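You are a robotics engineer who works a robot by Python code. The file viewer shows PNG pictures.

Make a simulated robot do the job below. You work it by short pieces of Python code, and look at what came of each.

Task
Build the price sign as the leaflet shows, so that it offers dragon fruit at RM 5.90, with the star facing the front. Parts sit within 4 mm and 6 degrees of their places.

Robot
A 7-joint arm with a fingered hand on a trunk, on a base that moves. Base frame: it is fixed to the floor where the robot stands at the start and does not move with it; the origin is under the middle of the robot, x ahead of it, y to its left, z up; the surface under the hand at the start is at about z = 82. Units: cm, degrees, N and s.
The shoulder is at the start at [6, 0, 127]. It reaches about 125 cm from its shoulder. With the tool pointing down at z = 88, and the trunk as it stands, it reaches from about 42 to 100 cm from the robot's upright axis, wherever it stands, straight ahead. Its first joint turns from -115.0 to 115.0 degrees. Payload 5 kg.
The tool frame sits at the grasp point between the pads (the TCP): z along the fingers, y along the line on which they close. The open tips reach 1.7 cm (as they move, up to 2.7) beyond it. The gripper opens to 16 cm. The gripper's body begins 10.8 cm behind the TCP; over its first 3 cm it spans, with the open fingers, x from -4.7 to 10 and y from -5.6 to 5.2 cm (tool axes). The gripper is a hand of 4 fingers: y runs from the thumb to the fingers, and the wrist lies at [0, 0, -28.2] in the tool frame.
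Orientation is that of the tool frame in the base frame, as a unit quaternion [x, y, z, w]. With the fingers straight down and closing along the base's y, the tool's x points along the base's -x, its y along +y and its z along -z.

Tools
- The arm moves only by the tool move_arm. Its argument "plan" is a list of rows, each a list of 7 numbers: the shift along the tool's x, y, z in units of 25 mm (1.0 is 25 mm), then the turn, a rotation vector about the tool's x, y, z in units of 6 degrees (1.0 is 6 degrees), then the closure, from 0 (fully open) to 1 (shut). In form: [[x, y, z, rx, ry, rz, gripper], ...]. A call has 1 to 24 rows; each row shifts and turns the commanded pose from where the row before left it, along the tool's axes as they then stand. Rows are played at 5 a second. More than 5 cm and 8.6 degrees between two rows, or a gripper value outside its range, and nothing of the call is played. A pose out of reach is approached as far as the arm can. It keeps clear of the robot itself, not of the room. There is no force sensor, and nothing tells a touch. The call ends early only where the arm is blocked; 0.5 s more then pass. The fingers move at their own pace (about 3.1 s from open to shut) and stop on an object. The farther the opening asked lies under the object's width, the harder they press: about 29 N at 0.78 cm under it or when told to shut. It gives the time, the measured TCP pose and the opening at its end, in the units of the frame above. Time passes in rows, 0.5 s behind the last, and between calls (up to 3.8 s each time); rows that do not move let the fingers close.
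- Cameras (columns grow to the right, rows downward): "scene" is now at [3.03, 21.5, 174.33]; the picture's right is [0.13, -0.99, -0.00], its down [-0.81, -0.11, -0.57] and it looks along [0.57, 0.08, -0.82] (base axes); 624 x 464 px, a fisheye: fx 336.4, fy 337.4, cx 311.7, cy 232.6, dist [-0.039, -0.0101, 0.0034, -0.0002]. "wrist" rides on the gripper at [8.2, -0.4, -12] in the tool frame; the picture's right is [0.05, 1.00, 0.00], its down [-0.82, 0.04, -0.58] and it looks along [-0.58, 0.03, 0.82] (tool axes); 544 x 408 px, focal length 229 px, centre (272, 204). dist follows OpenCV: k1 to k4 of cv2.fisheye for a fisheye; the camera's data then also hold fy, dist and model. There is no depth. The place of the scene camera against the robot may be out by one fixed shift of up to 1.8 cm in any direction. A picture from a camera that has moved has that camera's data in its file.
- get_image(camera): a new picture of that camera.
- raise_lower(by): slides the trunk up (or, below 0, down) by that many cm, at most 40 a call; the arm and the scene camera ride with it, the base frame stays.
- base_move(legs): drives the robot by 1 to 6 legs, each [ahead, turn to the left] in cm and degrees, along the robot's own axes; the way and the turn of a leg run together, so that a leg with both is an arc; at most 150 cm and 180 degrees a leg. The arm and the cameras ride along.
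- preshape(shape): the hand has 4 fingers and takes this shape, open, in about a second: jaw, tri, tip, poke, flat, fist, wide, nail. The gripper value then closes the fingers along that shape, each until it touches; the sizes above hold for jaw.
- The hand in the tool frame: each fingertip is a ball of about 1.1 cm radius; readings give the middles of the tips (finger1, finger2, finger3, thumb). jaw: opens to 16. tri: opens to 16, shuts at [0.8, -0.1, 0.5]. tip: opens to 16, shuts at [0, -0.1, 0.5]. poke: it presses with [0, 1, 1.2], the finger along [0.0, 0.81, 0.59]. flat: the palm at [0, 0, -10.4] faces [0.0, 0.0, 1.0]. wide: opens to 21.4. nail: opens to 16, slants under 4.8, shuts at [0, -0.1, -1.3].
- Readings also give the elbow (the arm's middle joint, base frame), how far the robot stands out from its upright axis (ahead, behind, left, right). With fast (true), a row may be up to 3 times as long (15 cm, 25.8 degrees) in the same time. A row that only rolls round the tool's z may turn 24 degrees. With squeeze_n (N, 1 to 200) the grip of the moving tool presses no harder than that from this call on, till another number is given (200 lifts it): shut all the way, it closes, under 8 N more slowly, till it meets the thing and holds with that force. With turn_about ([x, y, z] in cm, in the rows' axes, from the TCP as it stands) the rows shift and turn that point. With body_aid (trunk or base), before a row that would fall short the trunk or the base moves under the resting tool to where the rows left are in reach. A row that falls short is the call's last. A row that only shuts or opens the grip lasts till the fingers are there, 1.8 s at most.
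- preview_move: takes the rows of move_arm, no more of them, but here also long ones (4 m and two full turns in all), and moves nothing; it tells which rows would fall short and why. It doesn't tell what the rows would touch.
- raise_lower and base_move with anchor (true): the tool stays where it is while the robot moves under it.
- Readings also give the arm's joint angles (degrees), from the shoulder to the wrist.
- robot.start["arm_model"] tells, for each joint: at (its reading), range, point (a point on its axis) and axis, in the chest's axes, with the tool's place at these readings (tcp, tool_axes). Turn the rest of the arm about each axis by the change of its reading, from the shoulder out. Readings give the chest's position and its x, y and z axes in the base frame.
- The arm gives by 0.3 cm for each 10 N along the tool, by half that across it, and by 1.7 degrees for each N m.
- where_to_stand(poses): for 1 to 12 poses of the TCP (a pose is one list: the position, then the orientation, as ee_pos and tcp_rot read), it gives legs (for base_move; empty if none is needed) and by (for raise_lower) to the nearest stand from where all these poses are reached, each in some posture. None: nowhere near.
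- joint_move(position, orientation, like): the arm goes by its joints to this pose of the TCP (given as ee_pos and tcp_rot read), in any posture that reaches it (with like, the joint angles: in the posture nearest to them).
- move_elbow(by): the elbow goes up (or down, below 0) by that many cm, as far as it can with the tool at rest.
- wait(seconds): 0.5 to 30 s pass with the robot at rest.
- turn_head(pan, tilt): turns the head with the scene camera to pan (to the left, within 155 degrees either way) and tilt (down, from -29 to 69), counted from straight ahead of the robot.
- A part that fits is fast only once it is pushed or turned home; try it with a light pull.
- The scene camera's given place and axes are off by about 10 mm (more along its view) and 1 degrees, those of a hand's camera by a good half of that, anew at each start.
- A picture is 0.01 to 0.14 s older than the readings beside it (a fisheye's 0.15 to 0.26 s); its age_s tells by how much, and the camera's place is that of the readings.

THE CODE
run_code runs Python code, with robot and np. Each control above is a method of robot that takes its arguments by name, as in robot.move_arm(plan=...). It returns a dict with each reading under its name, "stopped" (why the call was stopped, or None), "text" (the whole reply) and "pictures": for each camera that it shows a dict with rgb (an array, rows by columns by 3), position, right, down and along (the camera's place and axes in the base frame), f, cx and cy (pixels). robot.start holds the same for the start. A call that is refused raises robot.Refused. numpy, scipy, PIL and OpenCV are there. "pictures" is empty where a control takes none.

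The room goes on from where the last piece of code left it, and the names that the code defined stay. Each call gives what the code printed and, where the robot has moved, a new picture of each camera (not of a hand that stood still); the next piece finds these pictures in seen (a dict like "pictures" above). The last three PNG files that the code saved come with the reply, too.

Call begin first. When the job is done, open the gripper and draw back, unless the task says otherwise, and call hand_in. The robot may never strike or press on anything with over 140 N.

Request:
begin()

```text
The code runs in /workdir/runs/start0.
time_s: 0.0
ee_pos: [58.9, -27.11, 108.69]
tcp_rot: [0.0, 1.0, 0.0, 0.0]
grip_width: 16.0
shape: jaw
fingertips: [[2.99, 9.01, 0.71], [0.02, 8.99, 0.65], [-3.0, 9.0, 0.67], [0.02, -9.21, 0.37]]
joint angles: [47.2, 29.1, 24.9, 113.2, -18.0, 41.5, -101.4]
elbow: [25.97, -19.04, 168.77]
trunk travel left (down, up): [-62.5, 36.5]
robot x, y, heading: [0.16, -0.09, -0.0]
stands out: [65.0, 31.0, 35.0, 37.9]
chest position: [0.02, 0.0, 126.95]
chest axes: [[1.0, 0.0, -0.0001], [0.0, 1.0, 0.0001], [0.0001, -0.0001, 1.0]]
head pan, tilt: [7.6, 55.1]
at 0 s; pictures: scene, wrist
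```

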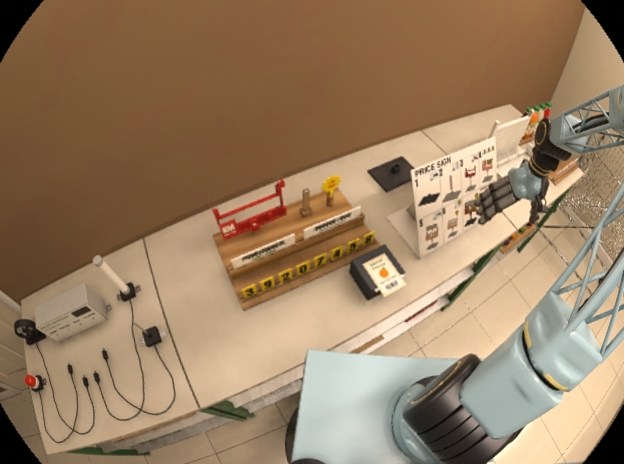

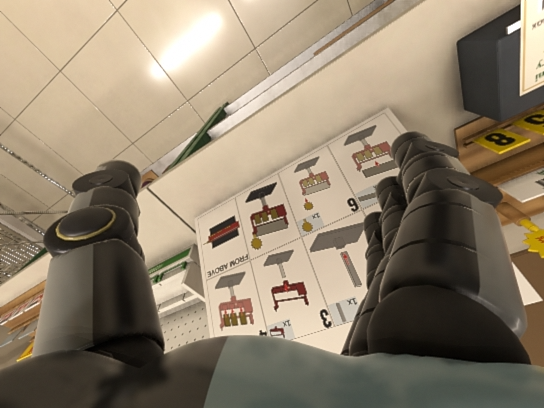

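```python
import numpy as np, cv2, json
from PIL import Image
for k,v in robot.start.items():
    if k=='pictures':
        for c,p in v.items():
            print(c,{kk:(vv if kk!='rgb' else vv.shape) for kk,vv in p.items()})
    elif k!='text': print(k,v)
p=robot.start['pictures']['scene']['rgb']
Image.fromarray(p).crop((190,130,530,330)).resize((1360,800),Image.LANCZOS).save('a.png')
```

```text
stopped None
time_s 0.0
ee_pos [58.9, -27.11, 108.69]
tcp_rot [0.0, 1.0, 0.0, 0.0]
grip_width 16.0
shape jaw
fingertips [[2.99, 9.01, 0.71], [0.02, 8.99, 0.65], [-3.0, 9.0, 0.67], [0.02, -9.21, 0.37]]
joint angles [47.2, 29.1, 24.9, 113.2, -18.0, 41.5, -101.4]
elbow [25.97, -19.04, 168.77]
trunk travel left (down, up) [-62.5, 36.5]
robot x, y, heading [0.16, -0.09, -0.0]
stands out [65.0, 31.0, 35.0, 37.9]
chest position [0.02, 0.0, 126.95]
chest axes [[1.0, 0.0, -0.0001], [0.0, 1.0, 0.0001], [0.0001, -0.0001, 1.0]]
head pan, tilt [7.6, 55.1]
scene {'position': array([  3.03,  21.5 , 174.33]), 'right': array([ 1.315e-01, -9.913e-01, -1.000e-04]), 'down': array([-0.8129, -0.1078, -0.5723]), 'along': array([ 0.5673,  0.0753, -0.8201]), 'f': 336.4, 'cx': 311.7, 'cy': 232.6, 'fy': 337.4, 'dist': array([-0.039 , -0.0101,  0.0034, -0.0002]), 'model': 'fisheye', 'age_s': 0.18, 'rgb': (464, 624, 3)}
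wrist {'position': array([ 50.52, -27.53, 120.84]), 'right': array([-5.000e-02,  9.988e-01,  3.000e-04]), 'down': array([0.8155, 0.0407, 0.5773]), 'along': array([ 0.5766,  0.0292, -0.8165]), 'f': 228.7, 'cx': 272.0, 'cy': 204.0, 'age_s': 0.116, 'rgb': (408, 544, 3)}
arm_model {'at': [47.19, 29.08, 24.89, 113.2, -18.0, 41.45, -101.44], 'range': [[-112.0, 112.0], [-18.0, 155.0], [-147.0, 147.0], [2.0, 147.0], [-164.0, 164.0], [-115.0, 115.0], [-172.0, 172.0]], 'point': [[5.99, 0.01, -9.99], [5.99, 0.01, 0.01], [10.94, -5.33, 13.1], [26.13, -19.06, 41.74], [38.46, -22.92, 33.4], [58.79, -27.03, 9.92], [58.79, -27.03, 2.92]], 'axis': [[0.0001, -0.0001, -1.0], [0.7337, 0.6795, 0.0], [0.3302, -0.3565, 0.874], [0.4155, 0.8863, 0.2045], [0.6489, -0.1313, -0.7495], [0.1983, 0.9801, -0.0001], [0.0001, -0.0001, -1.0]], 'slides': [False, False, False, False, False, False, False], 'tcp': [58.79, -27.04, -18.25], 'tool_axes': [[-1.0, -0.0001, -0.0001], [-0.0001, 1.0, -0.0001], [0.0001, -0.0001, -1.0]]}
at 0 s; pictures: a.png
```

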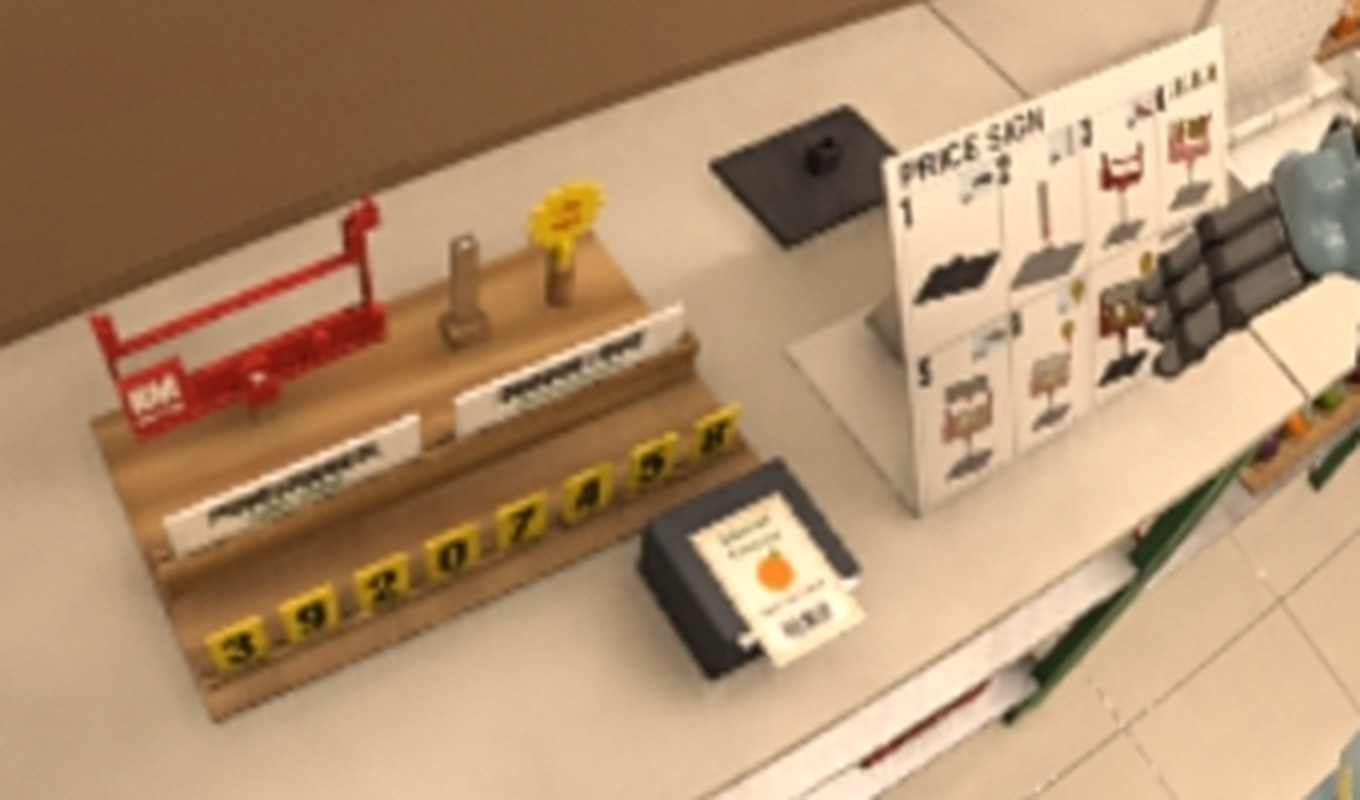

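```python
from scipy.spatial.transform import Rotation as Rot
np.set_printoptions(precision=2,suppress=True,linewidth=150)
def ray(cam,u,v):
    if cam.get('model')=='fisheye':
        K=np.array([[cam['f'],0,cam['cx']],[0,cam['fy'],cam['cy']],[0,0,1.]])
        xy=cv2.fisheye.undistortPoints(np.array([[[u,v]]],float),K,np.array(cam['dist'],float))[0,0]
    else:
        xy=np.array([(u-cam['cx'])/cam['f'],(v-cam['cy'])/cam['f']])
    d=np.array(cam['right'])*xy[0]+np.array(cam['down'])*xy[1]+np.array(cam['along'])
    return np.array(cam['position'],float),d/np.linalg.norm(d)
def onz(cam,u,v,z):
    o,d=ray(cam,u,v); return o+d*(z-o[2])/d[2]
def proj(cam,P):
    P=np.atleast_2d(np.array(P,float))-np.array(cam['position'])
    Q=np.stack([P@np.array(cam['right']),P@np.array(cam['down']),P@np.array(cam['along'])],1)
    if cam.get('model')=='fisheye':
        r=np.hypot(Q[:,0],Q[:,1]); th=np.arctan2(r,Q[:,2]); k=cam['dist']
        td=th*(1+k[0]*th**2+k[1]*th**4+k[2]*th**6+k[3]*th**8)
        s=td/np.maximum(r,1e-9)
        return np.stack([cam['f']*Q[:,0]*s+cam['cx'],cam['fy']*Q[:,1]*s+cam['cy']],1)
    return np.stack([cam['f']*Q[:,0]/Q[:,2]+cam['cx'],cam['f']*Q[:,1]/Q[:,2]+cam['cy']],1)
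def tri(obs):
    A=np.zeros((3,3));b=np.zeros(3);rs=[]
    for cam,u,v in obs:
        o,d=ray(cam,u,v);M=np.eye(3)-np.outer(d,d);A+=M;b+=M@o;rs.append((o,d))
    P=np.linalg.solve(A,b)
    return P,[float(np.linalg.norm(np.cross(P-o,d))) for o,d in rs]
S0=robot.start['pictures']['scene'];W0=robot.start['pictures']['wrist']
def z4(x,y): return 190+(x+.5)/4-.5,130+(y+.5)/4-.5
for n,(x,y) in dict(rackFL=(217,720),rackFR=(765,460),base1=(710,167),base2=(845,106),base3=(788,246),leafL=(920,515),boxFL=(710,678)).items():
    print(n,onz(S0,*z4(x,y),82))
for n,(u,v) in dict(edge1=(200,410),edge2=(400,312),edge3=(515,236),back1=(143,237),back2=(421,131)).items(): print(n,onz(S0,u,v,82))
```

```text
rackFL [36.61 46.33 82.  ]
rackFR [65.11  6.59 82.  ]
base1 [98.79 12.22 82.  ]
base2 [110.59  -2.06  82.  ]
base3 [89.4   4.54 82.  ]
leafL [61.32 -6.76 82.  ]
boxFL [44.98 10.26 82.  ]
edge1 [ 3.97 52.66 82.  ]
edge2 [41.71 -0.05 82.  ]
edge3 [ 75.66 -48.28  82.  ]
back1 [56.82 91.08 82.  ]
back2 [130.95 -13.14  82.  ]
at 0 s; pictures: none, as the robot has not moved
```

```python
TH=np.radians(35.4)
V=np.array([np.cos(TH),np.sin(TH),0]);U=np.array([np.sin(TH),-np.cos(TH),0]);Z=np.array([0,0,1.])
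T=np.stack([U,V,Z],1)  # counter->base
def toT(P): return np.array(P)@T
def toB(p): return T@np.array(p,float)
print(tri([(S0,*z4(920,515)),(W0,390,108)]))
for uv in [(390,108),(195,218)]: print(toT(onz(W0,*uv,82)))
print(toT(onz(S0,*z4(920,515),82)))
def onv(cam,u,v,vv):
    o,d=ray(cam,u,v); return toT(o+d*(vv-o@V)/(d@V))
for vv in (46,50,54): print(vv,onv(S0,*z4(887,160),vv),onv(S0,*z4(1220,28),vv))
print('tcp',toT(robot.start['ee_pos']))
Image.fromarray(W0['rgb']).rotate(180).resize((1360,1020),Image.LANCZOS).save('a.png')
```

```text
(array([59.56, -7.24, 82.12]), [1.5947101240852408, 1.5947101240852464])
[40.36 42.68 82.  ]
[82.58 42.53 82.  ]
[41.03 46.07 82.  ]
46 [ 22.36  46.   130.57] [ 50.46  46.   130.89]
50 [ 27.27  50.   124.94] [ 58.98  50.   125.29]
54 [ 32.17  54.   119.3 ] [ 67.51  54.   119.7 ]
tcp [ 56.22  32.31 108.69]
at 0 s; pictures: a.png
```

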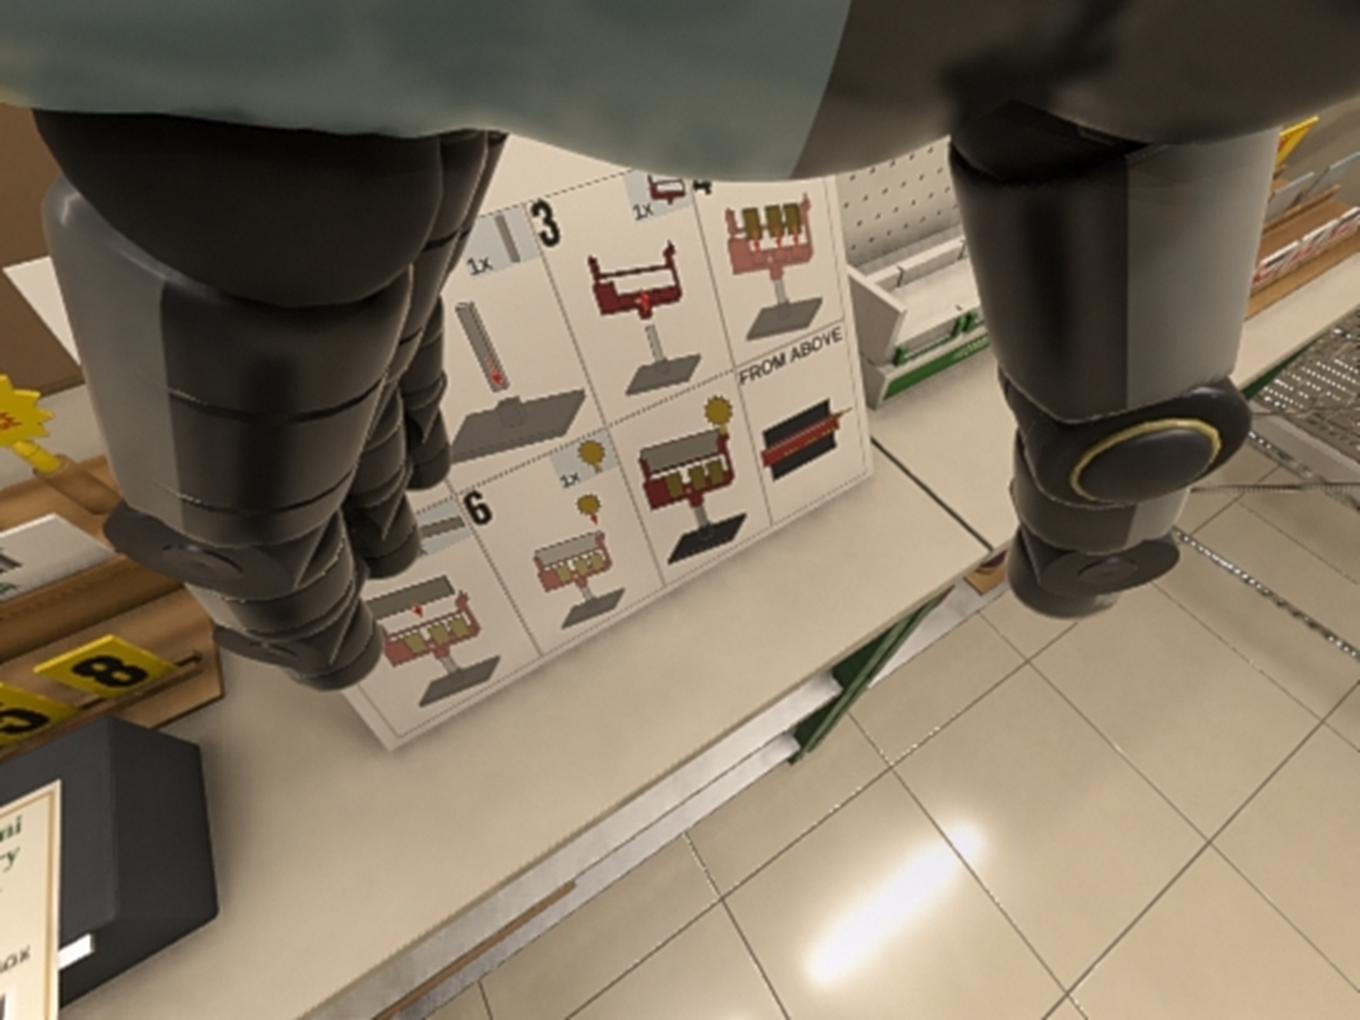

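```python
last=dict(robot.start)
G=[0.0]
def Rz(a): return Rot.from_euler('z',a,degrees=True).as_matrix()
def Rx(a): return Rot.from_euler('x',a,degrees=True).as_matrix()
def Ry(a): return Rot.from_euler('y',a,degrees=True).as_matrix()
R00=np.array([[0,-1,0],[-1,0,0],[0,0,-1.]]) # columns tool x,y,z in counter frame: x=-V,y=-U,z=-Z
def ori(yaw=0,tilt=0,side=0):
    # yaw about Z of the tool first; then tilt: fingers lean toward +V ; side: fingers lean toward +U
    return Ry(-side)@Rx(tilt)@Rz(yaw)@R00
def pose(r=None):
    r=r or last
    return toT(r['ee_pos']),T.T@Rot.from_quat(r['tcp_rot']).as_matrix()
def keep(r):
    global last
    last=r
    if r.get('stopped'): print('STOPPED',r['stopped'])
    return r
def rows_to(p0,R0,p1,R1,g,step=2.5,astep=6,g0=None):
    d=np.linalg.norm(p1-p0); rv=Rot.from_matrix(R0.T@R1).as_rotvec(); a=np.degrees(np.linalg.norm(rv))
    n=max(1,int(np.ceil(max(d/step,a/astep))))
    rows=[];R=R0.copy()
    for i in range(n):
        gg=g if g0 is None else g0+(g-g0)*(i+1)/n
        rows.append(list(R.T@(p1-p0)/n/2.5)+list(np.degrees(rv)/n/6)+[gg])
        R=R@Rot.from_rotvec(rv/n).as_matrix()
    return [[float(x) for x in r] for r in rows]
def show(r=None):
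    r=r or last
    p,R=pose(r)
    print('t',r['time_s'],'tcp',p,'z',R[:,2],'y',R[:,1],'w',r['grip_width'],'j',r['joint angles'],'elbow',toT(r['elbow']))
def go(p=None,R=None,g=None,step=2.5,astep=6,quiet=False,**kw):
    p0,R0=pose()
    p=p0 if p is None else np.array(p,float); R=R0 if R is None else R
    if g is not None: G[0]=g
    rows=rows_to(p0,R0,p,R,G[0],step,astep)
    for i in range(0,len(rows),24):
        r=keep(robot.move_arm(plan=rows[i:i+24],**kw))
        if r.get('stopped'): break
    p1,R1=pose()
    e=np.degrees(Rot.from_matrix(R@R1.T).as_rotvec())
    if not quiet: show(); print('   err',p1-p,e)
    return r
def prev(p,R):
    p0,R0=pose()
    print(robot.preview_move(plan=rows_to(p0,R0,np.array(p,float),R,G[0],20,30))['text'])
def snap(c='wrist'):
    return robot.get_image(camera=c)['pictures'][c]
def save(cam,name='a.png',box=None,s=2.5,rot=0):
    im=Image.fromarray(cam['rgb'])
    if box: im=im.crop(box)
    im=im.resize((int(im.width*s),int(im.height*s)),Image.LANCZOS)
    if rot: im=im.rotate(rot,expand=True)
    im.save(name)
print(ori(0,25))
r=go([60,37,102],ori(0,25))
print(r['text'])
W1=snap(); save(W1,rot=180)
```

```text
[[ 0.   -1.    0.  ]
 [-0.91  0.    0.42]
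 [-0.42  0.   -0.91]]
t 2.1 tcp [ 59.87  36.96 102.14] z [ 0.    0.42 -0.91] y [-1.  0. -0.] w 16.0 j [71.0, 46.3, 46.9, 113.7, -20.6, 23.7, -143.8] elbow [ 40.82  -2.96 159.5 ]
   err [-0.13 -0.04  0.14] [-0.07  0.09  0.11]
time_s: 2.1
ee_pos: [64.81, -27.39, 102.14]
tcp_rot: [-0.296, 0.93, 0.065, 0.207]
grip_width: 16.0
shape: jaw
fingertips: [[2.94, 8.96, 0.67], [0.0, 8.94, 0.59], [-3.0, 9.02, 0.61], [0.02, -9.21, 0.37]]
joint angles: [71.0, 46.3, 46.9, 113.7, -20.6, 23.7, -143.8]
elbow: [21.23, -34.99, 159.5]
joints allow a turn about the tool's z of: [360.0, -70.0]
trunk travel left (down, up): [-62.5, 36.5]
robot x, y, heading: [0.16, -0.09, -0.0]
stands out: [72.5, 31.0, 35.0, 44.2]
chest position: [0.01, 0.01, 126.96]
chest axes: [[1.0, 0.0001, 0.0], [-0.0001, 1.0, 0.0], [0.0, 0.0, 1.0]]
head pan, tilt: [7.5, 55.1]
at 2 s; pictures: scene, wrist, a.png
```

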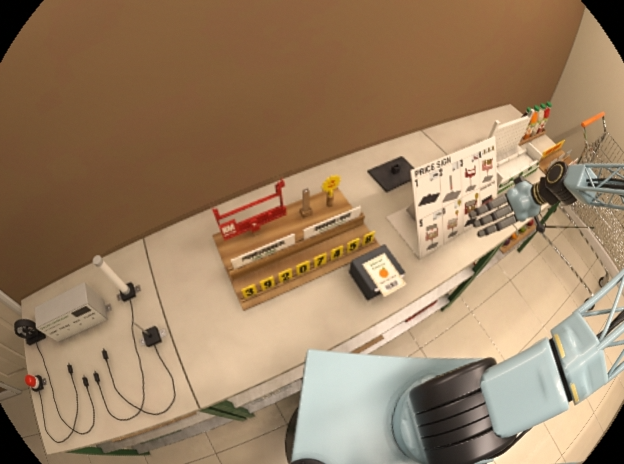

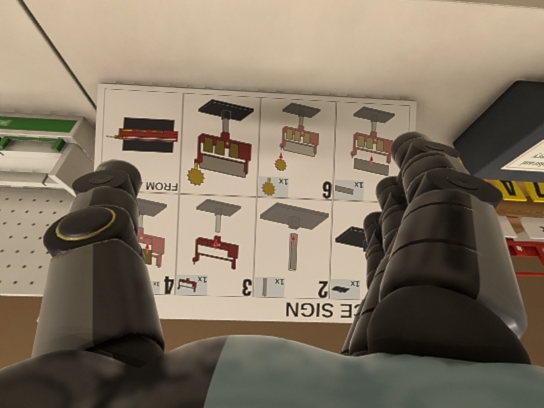

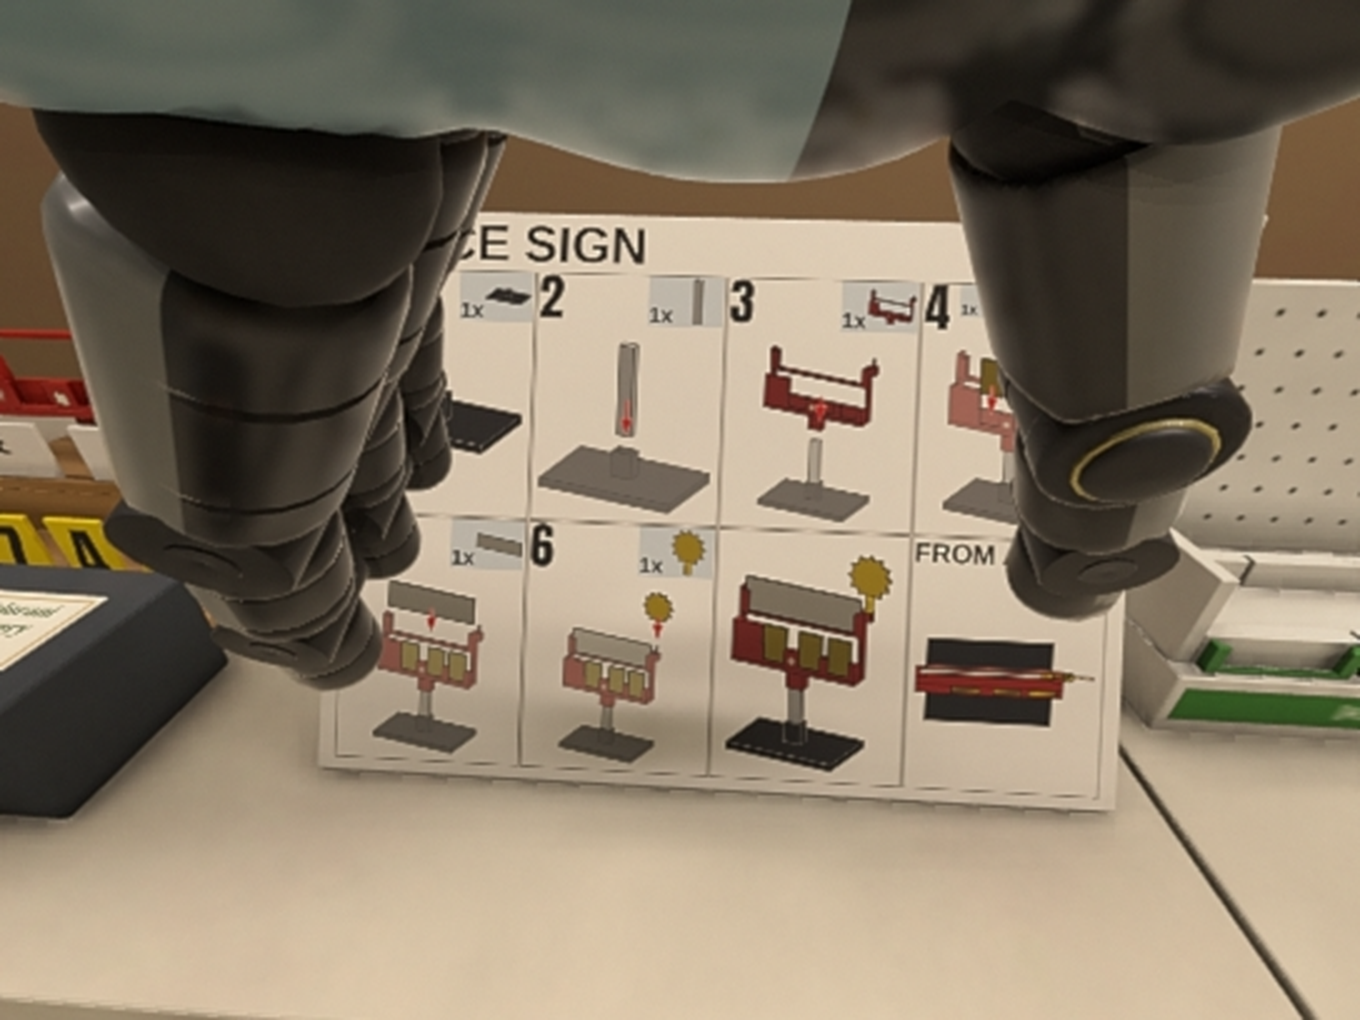

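```python
def r25(x,y): return 543-((x+.5)/2.5-.5),407-((y+.5)/2.5-.5)
for a,b in [((546,222),(741,302)),((718,408),(870,578)),((392,750),(319,766)),((872,472),(1114,808)),((478,508),(542,546))]:
    P,e=tri([(W0,*r25(*a)),(W1,*r25(*b))]);print(toT(P),e)
P,e=tri([(S0,*z4(1220,28)),(W1,*r25(1268,218))]);print(toT(P),e)
```

```text
[ 62.27  55.28 104.29] [0.03684988205200078, 0.03684988205197908]
[69.08 47.46 92.95] [0.006642410789981107, 0.006642410789965187]
[41.19 42.38 82.71] [0.4454168147561917, 0.44541681475618994]
[79.77 40.93 85.64] [0.06606411914321073, 0.06606411914319633]
[52.42 48.46 93.09] [0.27665280707817014, 0.27665280707819545]
[ 90.14  62.74 107.19] [2.337018251261907, 2.3370182512619]
at 2 s; pictures: none, as the robot has not moved
```

```python
go([74,41.5,94],ori(0,25))
Wa=snap(); save(Wa,'a.png',box=(130,70,400,340),s=4,rot=180)
go([74,48,105],ori(0,25))
Wb=snap(); save(Wb,'b.png',box=(130,70,400,340),s=4,rot=180)
go([50,48,105],ori(0,25))
go([50,41.5,94],ori(0,25))
Wc=snap(); save(Wc,'c.png',box=(130,70,400,340),s=4,rot=180)
```

```text
t 4.0 tcp [74.14 41.76 94.  ] z [-0.01  0.42 -0.91] y [-1.   -0.    0.01] w 16.0 j [62.2, 63.2, 42.8, 87.4, -24.0, 33.3, -147.3] elbow [ 49.56   1.76 146.71]
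   err [0.14 0.26 0.  ] [ 0.02 -0.38 -0.11]
t 5.7 tcp [ 74.06  47.8  104.78] z [ 0.01  0.42 -0.91] y [-1.    0.   -0.01] w 16.0 j [57.7, 55.8, 44.4, 84.6, -20.2, 39.7, -143.0] elbow [ 46.52   5.38 152.5 ]
   err [ 0.06 -0.2  -0.22] [0.39 0.33 0.09]
t 8.1 tcp [ 49.74  47.99 105.14] z [-0.    0.43 -0.9 ] y [-1. -0.  0.] w 16.0 j [57.5, 39.0, 45.8, 119.6, -19.1, 17.3, -130.3] elbow [ 37.42   6.2  163.92]
   err [-0.26 -0.01  0.14] [-0.5  -0.07 -0.18]
t 9.7 tcp [50.09 41.58 94.03] z [ 0.    0.42 -0.91] y [-1.  0. -0.] w 16.0 j [57.0, 47.1, 36.3, 123.4, -25.9, 6.3, -132.3] elbow [ 42.55   5.74 158.45]
   err [0.09 0.08 0.03] [0.06 0.03 0.24]
at 10 s; pictures: scene, wrist, a.png, b.png, c.png
```

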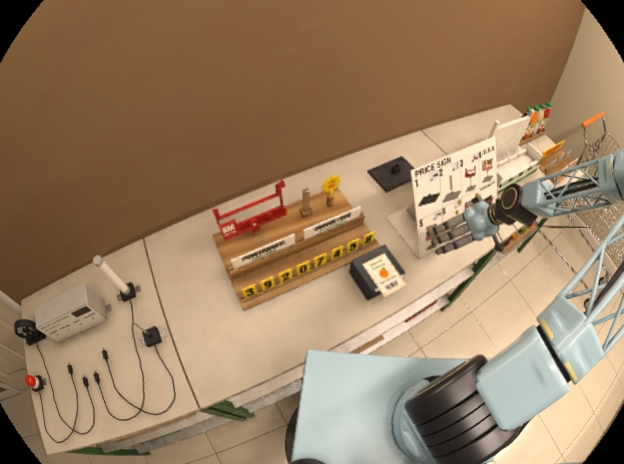

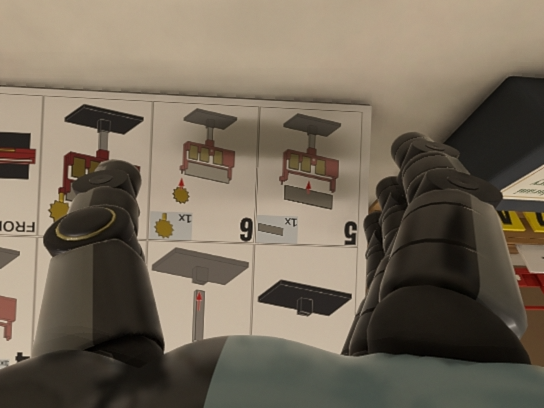

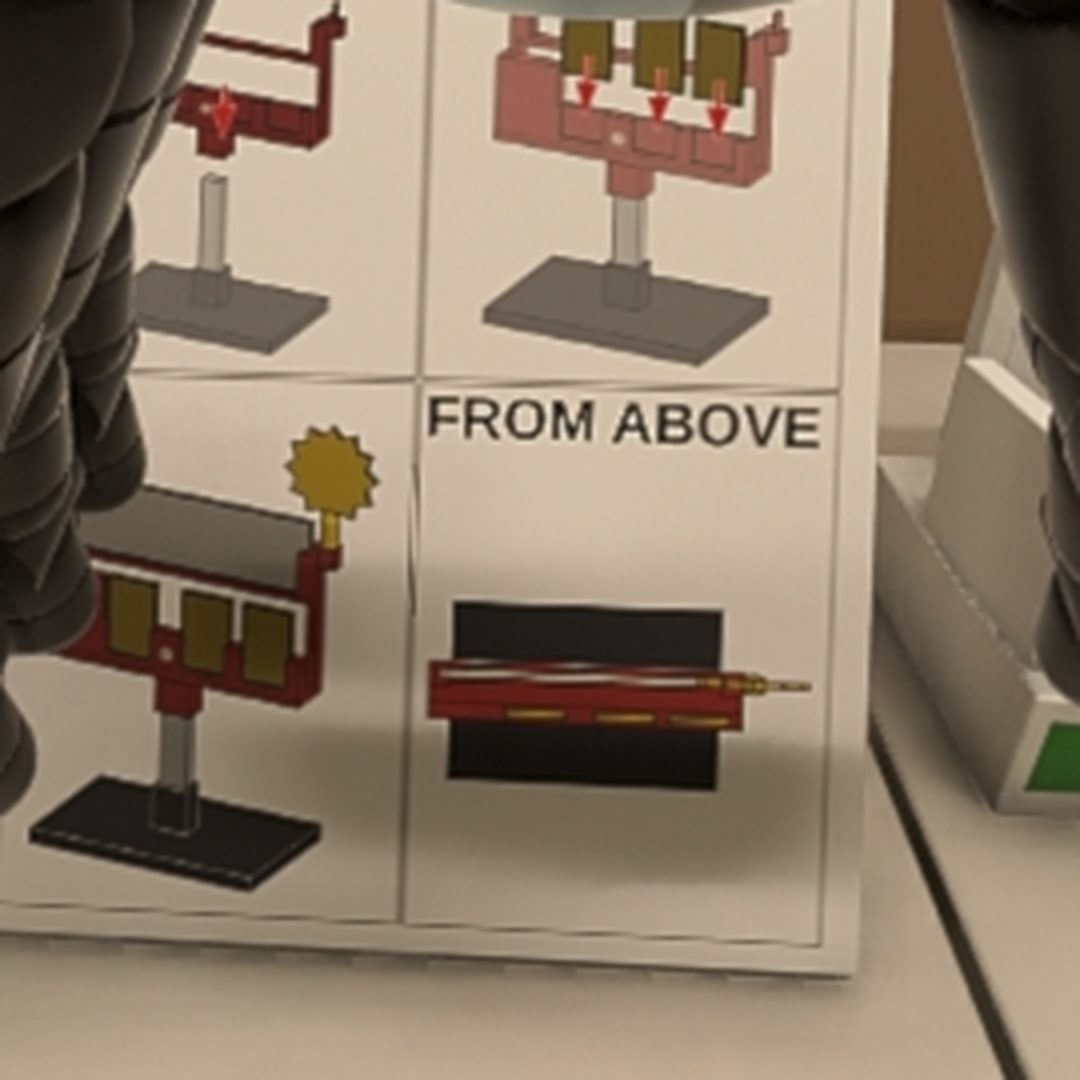

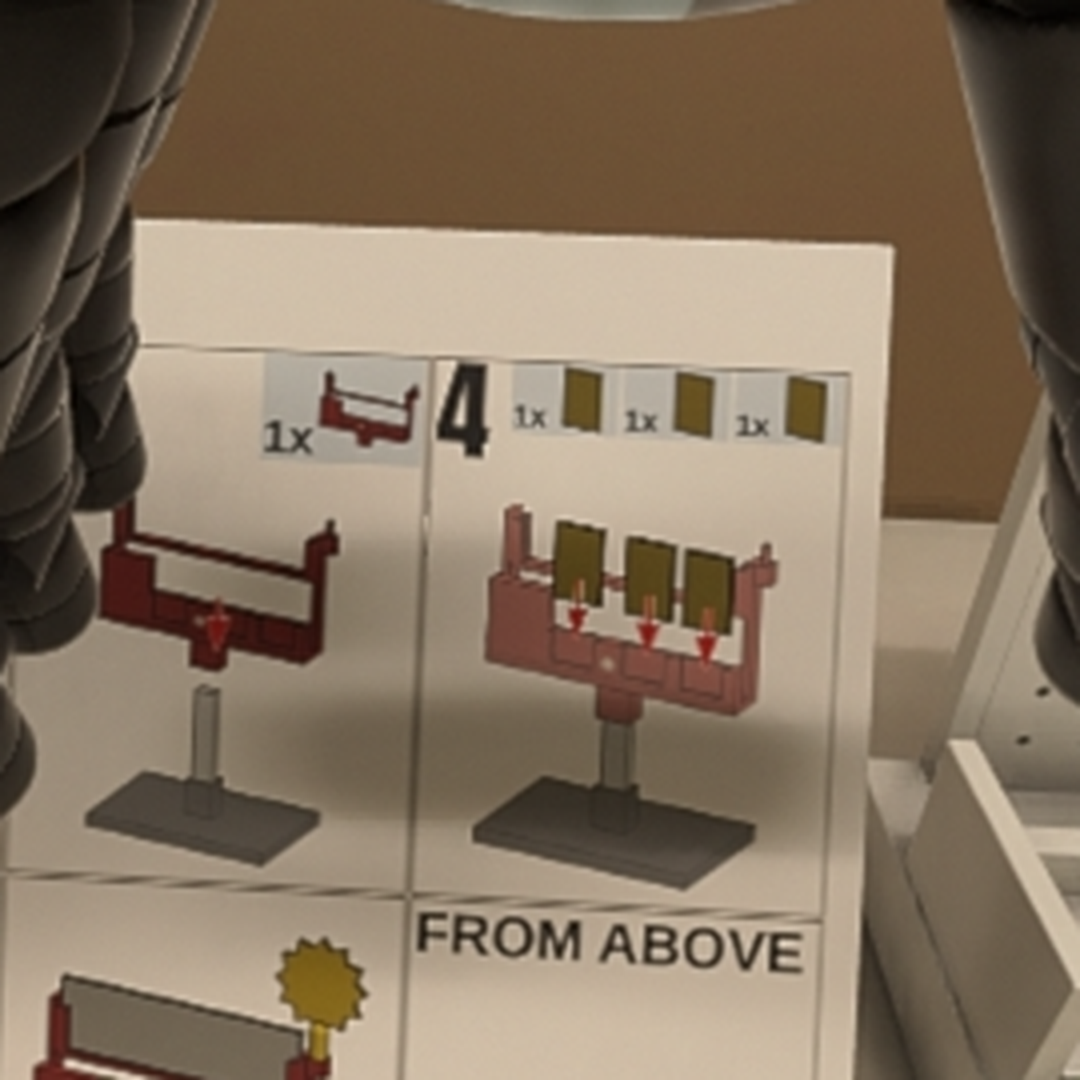

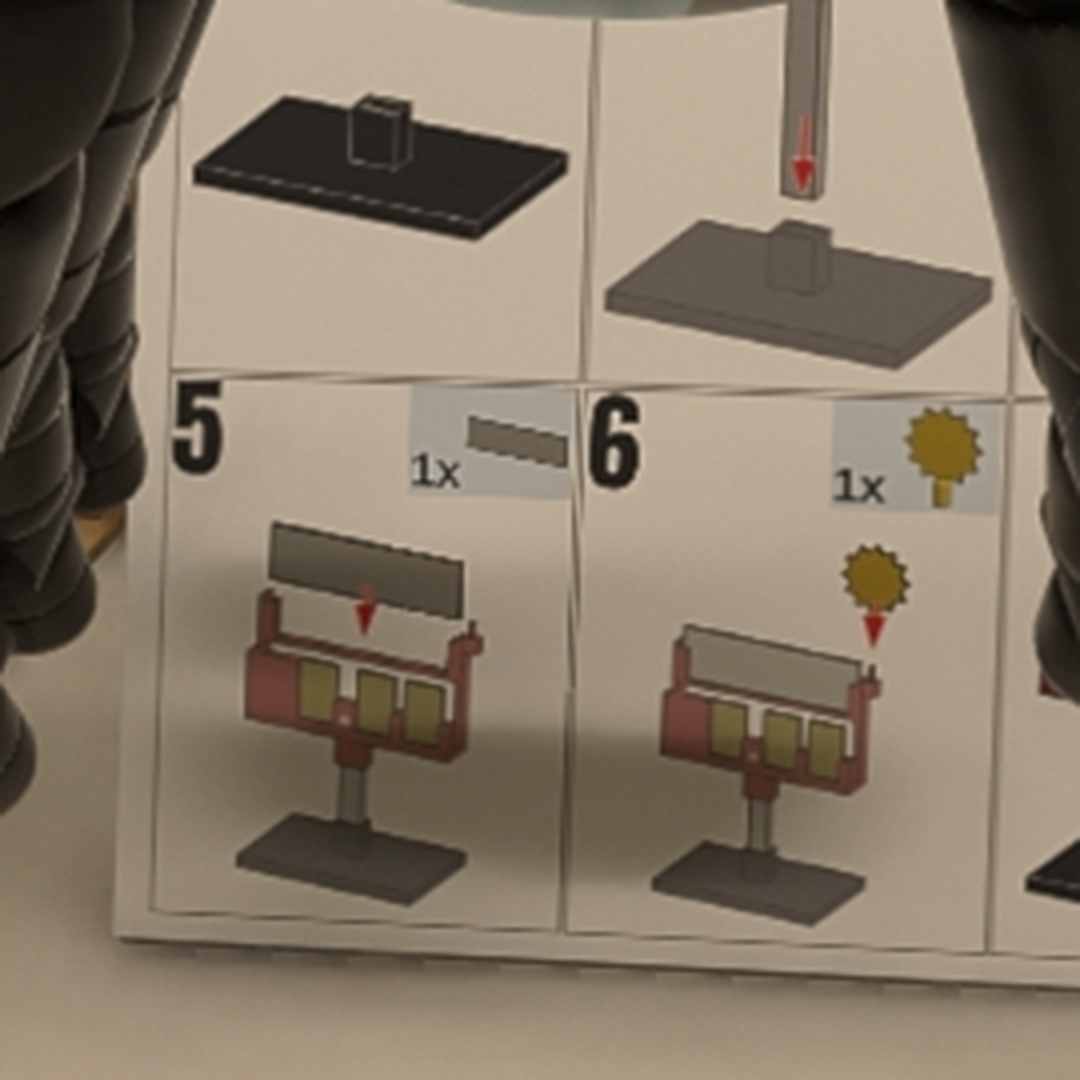

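```python
go([50,38,108],ori(0,25))
go([20,48,112],ori(0,25))
print(last['text'])
W2=snap(); save(W2,'a.png',rot=180)
```

```text
t 11.4 tcp [ 49.87  37.96 108.11] z [-0.    0.42 -0.91] y [-1. -0.  0.] w 16.0 j [75.3, 35.5, 55.1, 125.9, -17.2, 21.2, -138.8] elbow [ 33.8   -2.52 166.19]
   err [-0.13 -0.04  0.11] [ 0.09 -0.16 -0.06]
t 14.4 tcp [ 19.93  48.05 111.74] z [-0.    0.42 -0.91] y [-1.  0.  0.] w 16.0 j [50.4, 13.0, 62.0, 145.5, -5.5, 5.9, -111.3] elbow [ 16.42   9.9  175.22]
   err [-0.07  0.05 -0.26] [ 0.24 -0.12  0.1 ]
time_s: 14.4
ee_pos: [50.71, 11.59, 111.74]
tcp_rot: [-0.296, 0.931, 0.066, 0.204]
grip_width: 16.0
shape: jaw
fingertips: [[2.94, 8.96, 0.67], [0.0, 8.94, 0.59], [-3.0, 9.02, 0.61], [0.02, -9.21, 0.37]]
joint angles: [50.4, 13.0, 62.0, 145.5, -5.5, 5.9, -111.3]
elbow: [17.58, -7.65, 175.22]
joints allow a turn about the tool's z of: [350.0, -130.0]
trunk travel left (down, up): [-62.5, 36.5]
robot x, y, heading: [0.16, -0.09, -0.0]
stands out: [58.4, 31.0, 35.0, 35.0]
chest position: [0.02, -0.01, 126.91]
chest axes: [[1.0, -0.0001, -0.0001], [0.0001, 1.0, 0.0001], [0.0001, -0.0001, 1.0]]
head pan, tilt: [7.6, 55.1]
at 14 s; pictures: scene, wrist, a.png
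```

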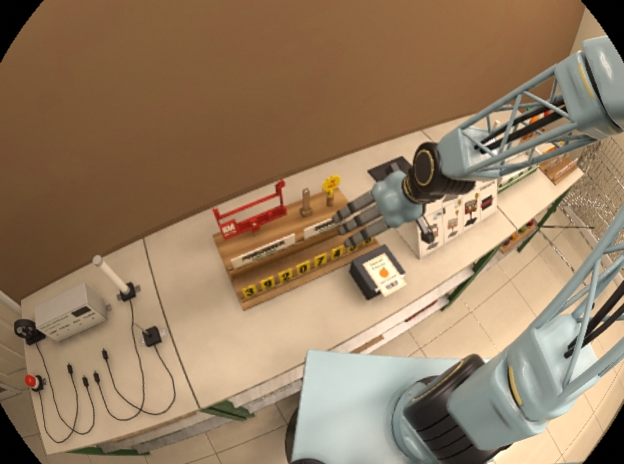

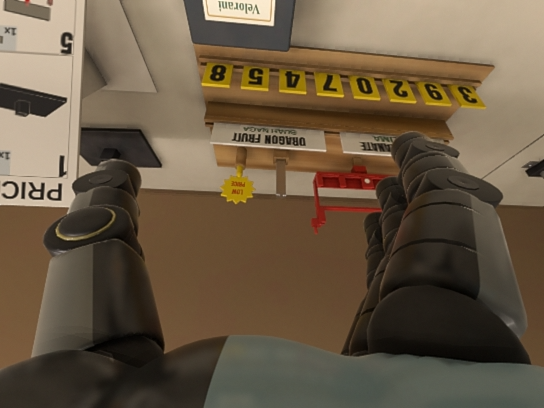

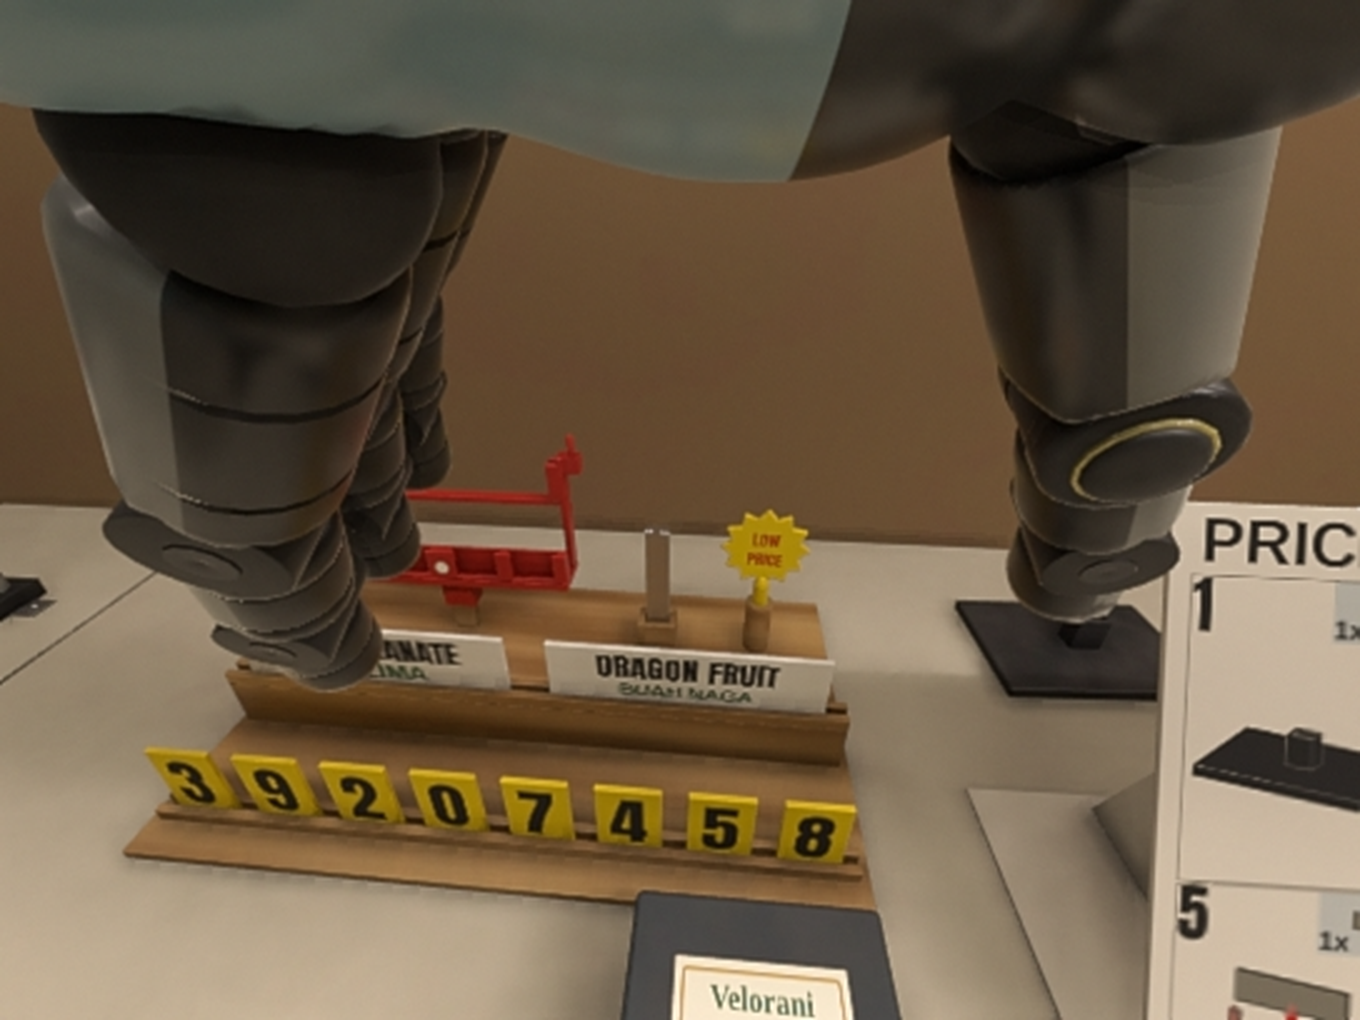

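```python
def quat(R): return [float(x) for x in Rot.from_matrix(T@R).as_quat()]
def P7(p,R): return [float(x) for x in toB(p)]+quat(R)
poses=[P7([57,80,z],ori(y)) for z in (92,118) for y in (0,90)]+[P7([-8,57,88],ori(90)),P7([-5,78,100],ori(90)),P7([70,80,120],ori(90))]
print(robot.where_to_stand(poses=poses)['text'])
r=keep(robot.turn_head(pan=-60,tilt=69)); A=r['pictures']['scene'] if 'scene' in r['pictures'] else snap('scene'); save(A,'a.png',s=1.5)
r=keep(robot.turn_head(pan=90,tilt=69)); A=r['pictures']['scene'] if 'scene' in r['pictures'] else snap('scene'); save(A,'b.png',s=1.5)
print(A['position'])
r=keep(robot.turn_head(pan=20,tilt=55))
```

```text
legs: [[0.0, -53.1], [37.5, 0.0], [0.0, 53.1]]
by: 10.0
[ -5.98  27.14 172.4 ]
at 21 s; pictures: scene, wrist, a.png, b.png
```

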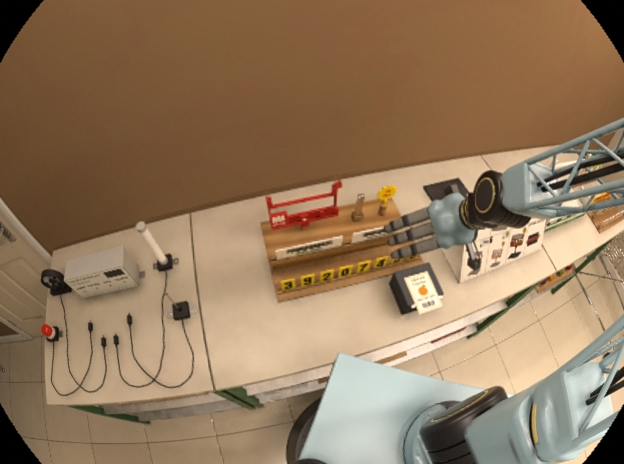

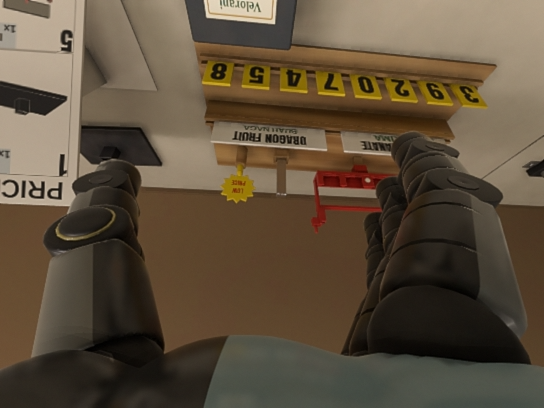

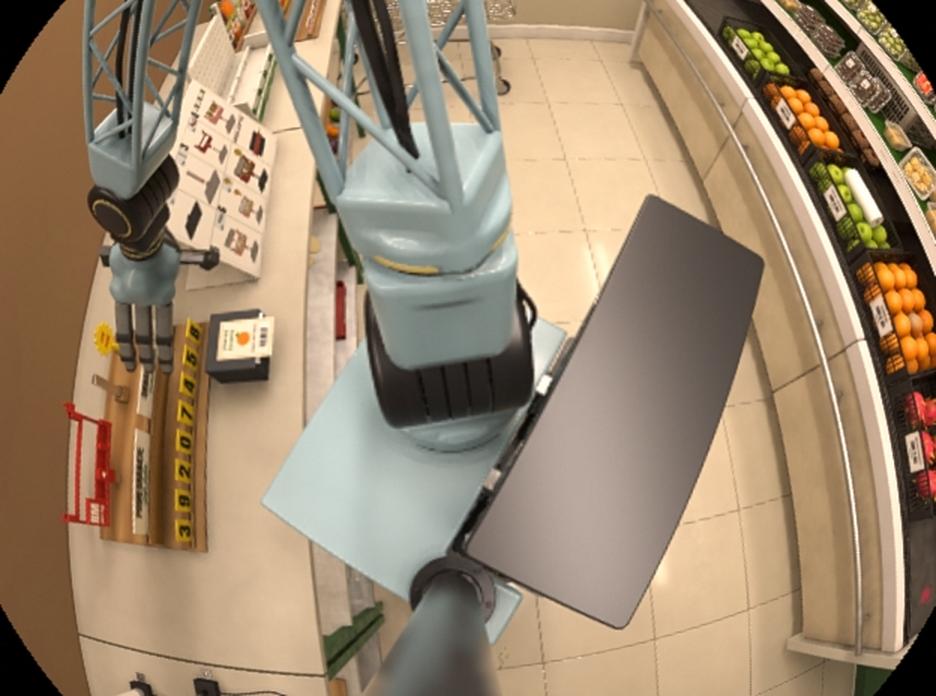

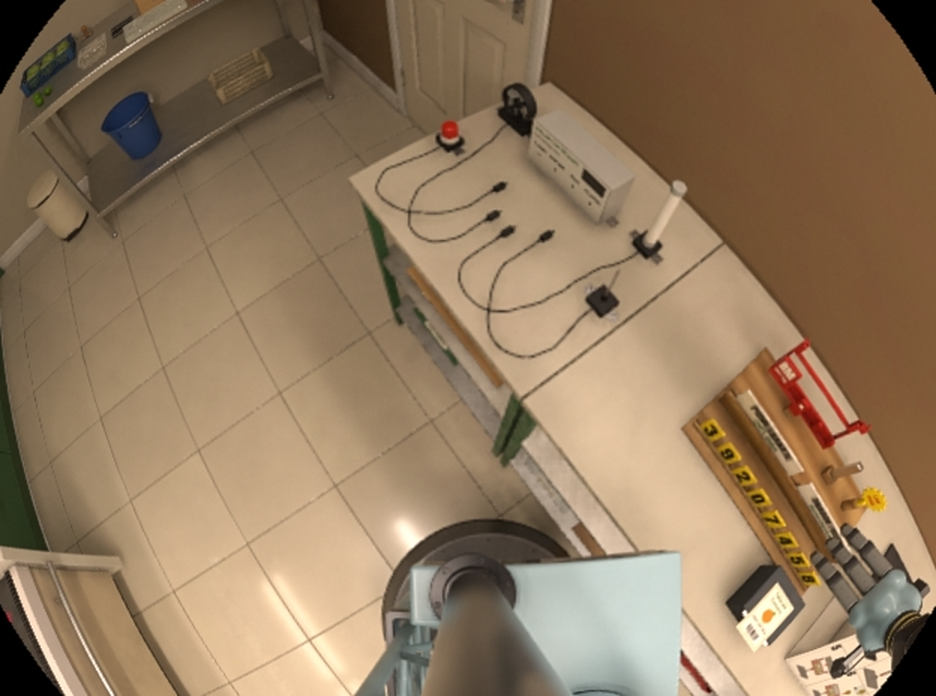

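```python
print('edge wrist',toT(onz(W1,*r25(0,995),82)),toT(onz(W1,*r25(300,1019),82)),toT(onz(W0,*r25(300,1015),82)),toT(onz(W0,*r25(990,550),82)))
def a15(x,y): return (x+.5)/1.5-.5,(y+.5)/1.5-.5
print('edge head',toT(onz(A,*a15(352,178),82)),toT(onz(A,*a15(520,400),82)))
print('leg foot',toT(onz(A,*a15(506,466),0)),toT(onz(A,*a15(400,324),0)))
print('display',toT(onz(A,*a15(120,570),0)),toT(onz(A,*a15(180,690),0)))
for z in (10,20,30): print('rim',z,[np.round(onz(A,*a15(*q),z)[:2],1) for q in [(382,620),(420,545),(490,520),(560,545)]])
```

```text
edge wrist [34.58 33.03 82.  ] [46.36 32.93 82.  ] [33.08 32.04 82.  ] [85.08 31.72 82.  ]
edge head [-106.11   34.18   82.  ] [-40.45  33.37  82.  ]
leg foot [-37.86  35.68   0.  ] [-103.55   34.98    0.  ]
display [ -84.2 -121.8    0. ] [ -29.55 -124.4    -0.  ]
rim 10 [array([-33.3,  -1.6]), array([-21.1,  24.2]), array([ 1.1, 32.5]), array([23.5, 23.6])]
rim 20 [array([-31.6,   0.2]), array([-20.2,  24.4]), array([ 0.6, 32.2]), array([21.7, 23.8])]
rim 30 [array([-29.9,   2. ]), array([-19.3,  24.6]), array([ 0.2, 31.8]), array([19.8, 24. ])]
at 21 s; pictures: none, as the robot has not moved
```

```python
keep(robot.raise_lower(by=10)); show()
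r=keep(robot.base_move(legs=[[-10,0],[0,-54.6],[38,0],[0,90],[4,0]]))
print(r['text']); x,y,h=r['robot x, y, heading']; print(toT([x,y,0]),h); show()
r=keep(robot.turn_head(pan=-15,tilt=50))
```

```text
t 22.5 tcp [ 19.95  48.06 121.76] z [ 0.    0.43 -0.9 ] y [-1. -0. -0.] w 16.0 j [50.1, 12.7, 61.7, 145.8, -2.5, 5.3, -114.3] elbow [ 16.22   9.79 185.07]
time_s: 33.0
ee_pos: [49.98, 9.72, 121.81]
tcp_rot: [-0.566, 0.796, 0.125, 0.176]
grip_width: 16.0
shape: jaw
fingertips: [[2.94, 8.96, 0.67], [0.0, 8.94, 0.59], [-3.0, 9.02, 0.61], [0.02, -9.21, 0.37]]
joint angles: [50.3, 12.7, 61.9, 145.6, -2.6, 5.6, -114.2]
elbow: [33.28, -25.36, 185.25]
trunk travel left (down, up): [-72.4, 26.6]
robot x, y, heading: [14.83, -29.03, 35.4]
stands out: [58.5, 31.0, 36.2, 35.0]
chest position: [15.3, -28.99, 136.92]
chest axes: [[0.8158, 0.5784, -0.0009], [-0.5784, 0.8158, 0.0], [0.0007, 0.0005, 1.0]]
head pan, tilt: [19.9, 55.0]
[32.25 -4.73  0.  ] 35.4
t 33.0 tcp [ 21.03  46.37 121.81] z [-0.24  0.34 -0.91] y [-0.81 -0.58 -0.  ] w 16.0 j [50.3, 12.7, 61.9, 145.6, -2.6, 5.6, -114.2] elbow [ 39.95  12.44 185.25]
at 34 s; pictures: scene, wrist
```

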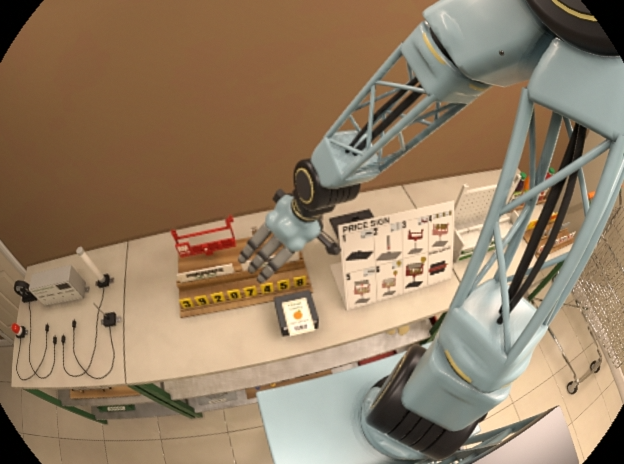

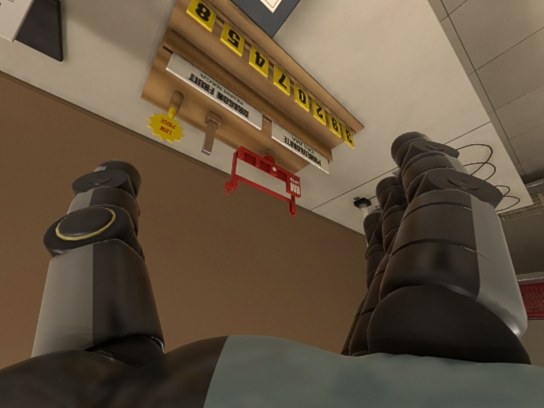

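```python
W3=snap()
for n,a,b in [('pin',(570,436),(226,195)),('star',(766,546),(165,126)),('post',(657,531),(206,152)),('8',(815,835),(202,12)),('dot',(441,568),(274,171))]:
    P,e=tri([(W2,*r25(*a)),(W3,*b)]);print(n,toT(P),e)
DB=[]
def shot(tag=''):
    r=robot.get_image(camera='wrist'); c=dict(r['pictures']['wrist'])
    if 'ee_pos' in r: c['p'],c['R']=pose(r)
    else: c['p'],c['R']=pose()
    c['tag']=tag; c['tips']=r.get('fingertips',last['fingertips']); DB.append(c); return c
print(robot.get_image(camera='wrist').keys())
go([14,62,110],ori(0,0))
c=shot(); save(c,'a.png',rot=180)
```

```text
pin [  9.52  79.6  100.61] [0.18232472974543704, 0.1823247297454512]
star [26.42 75.72 92.87] [0.012973891508126145, 0.01297389150813248]
post [17.04 76.89 93.33] [0.21733216091883273, 0.21733216091884183]
8 [28.21 55.98 85.64] [0.2914811167809463, 0.29148111678094163]
dot [-3.67 78.43 87.35] [0.41426381943288765, 0.4142638194328678]
dict_keys(['stopped', 'text', 'taken', 'pictures'])
t 37.2 tcp [ 14.17  61.91 109.93] z [ 0. -0. -1.] y [-1.  0. -0.] w 16.0 j [-4.9, 38.5, 15.6, 108.4, -16.9, 35.6, -58.9] elbow [ 28.29  35.44 173.52]
   err [ 0.17 -0.09 -0.07] [0.07 0.22 0.02]
at 37 s; pictures: scene, wrist, a.png
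```

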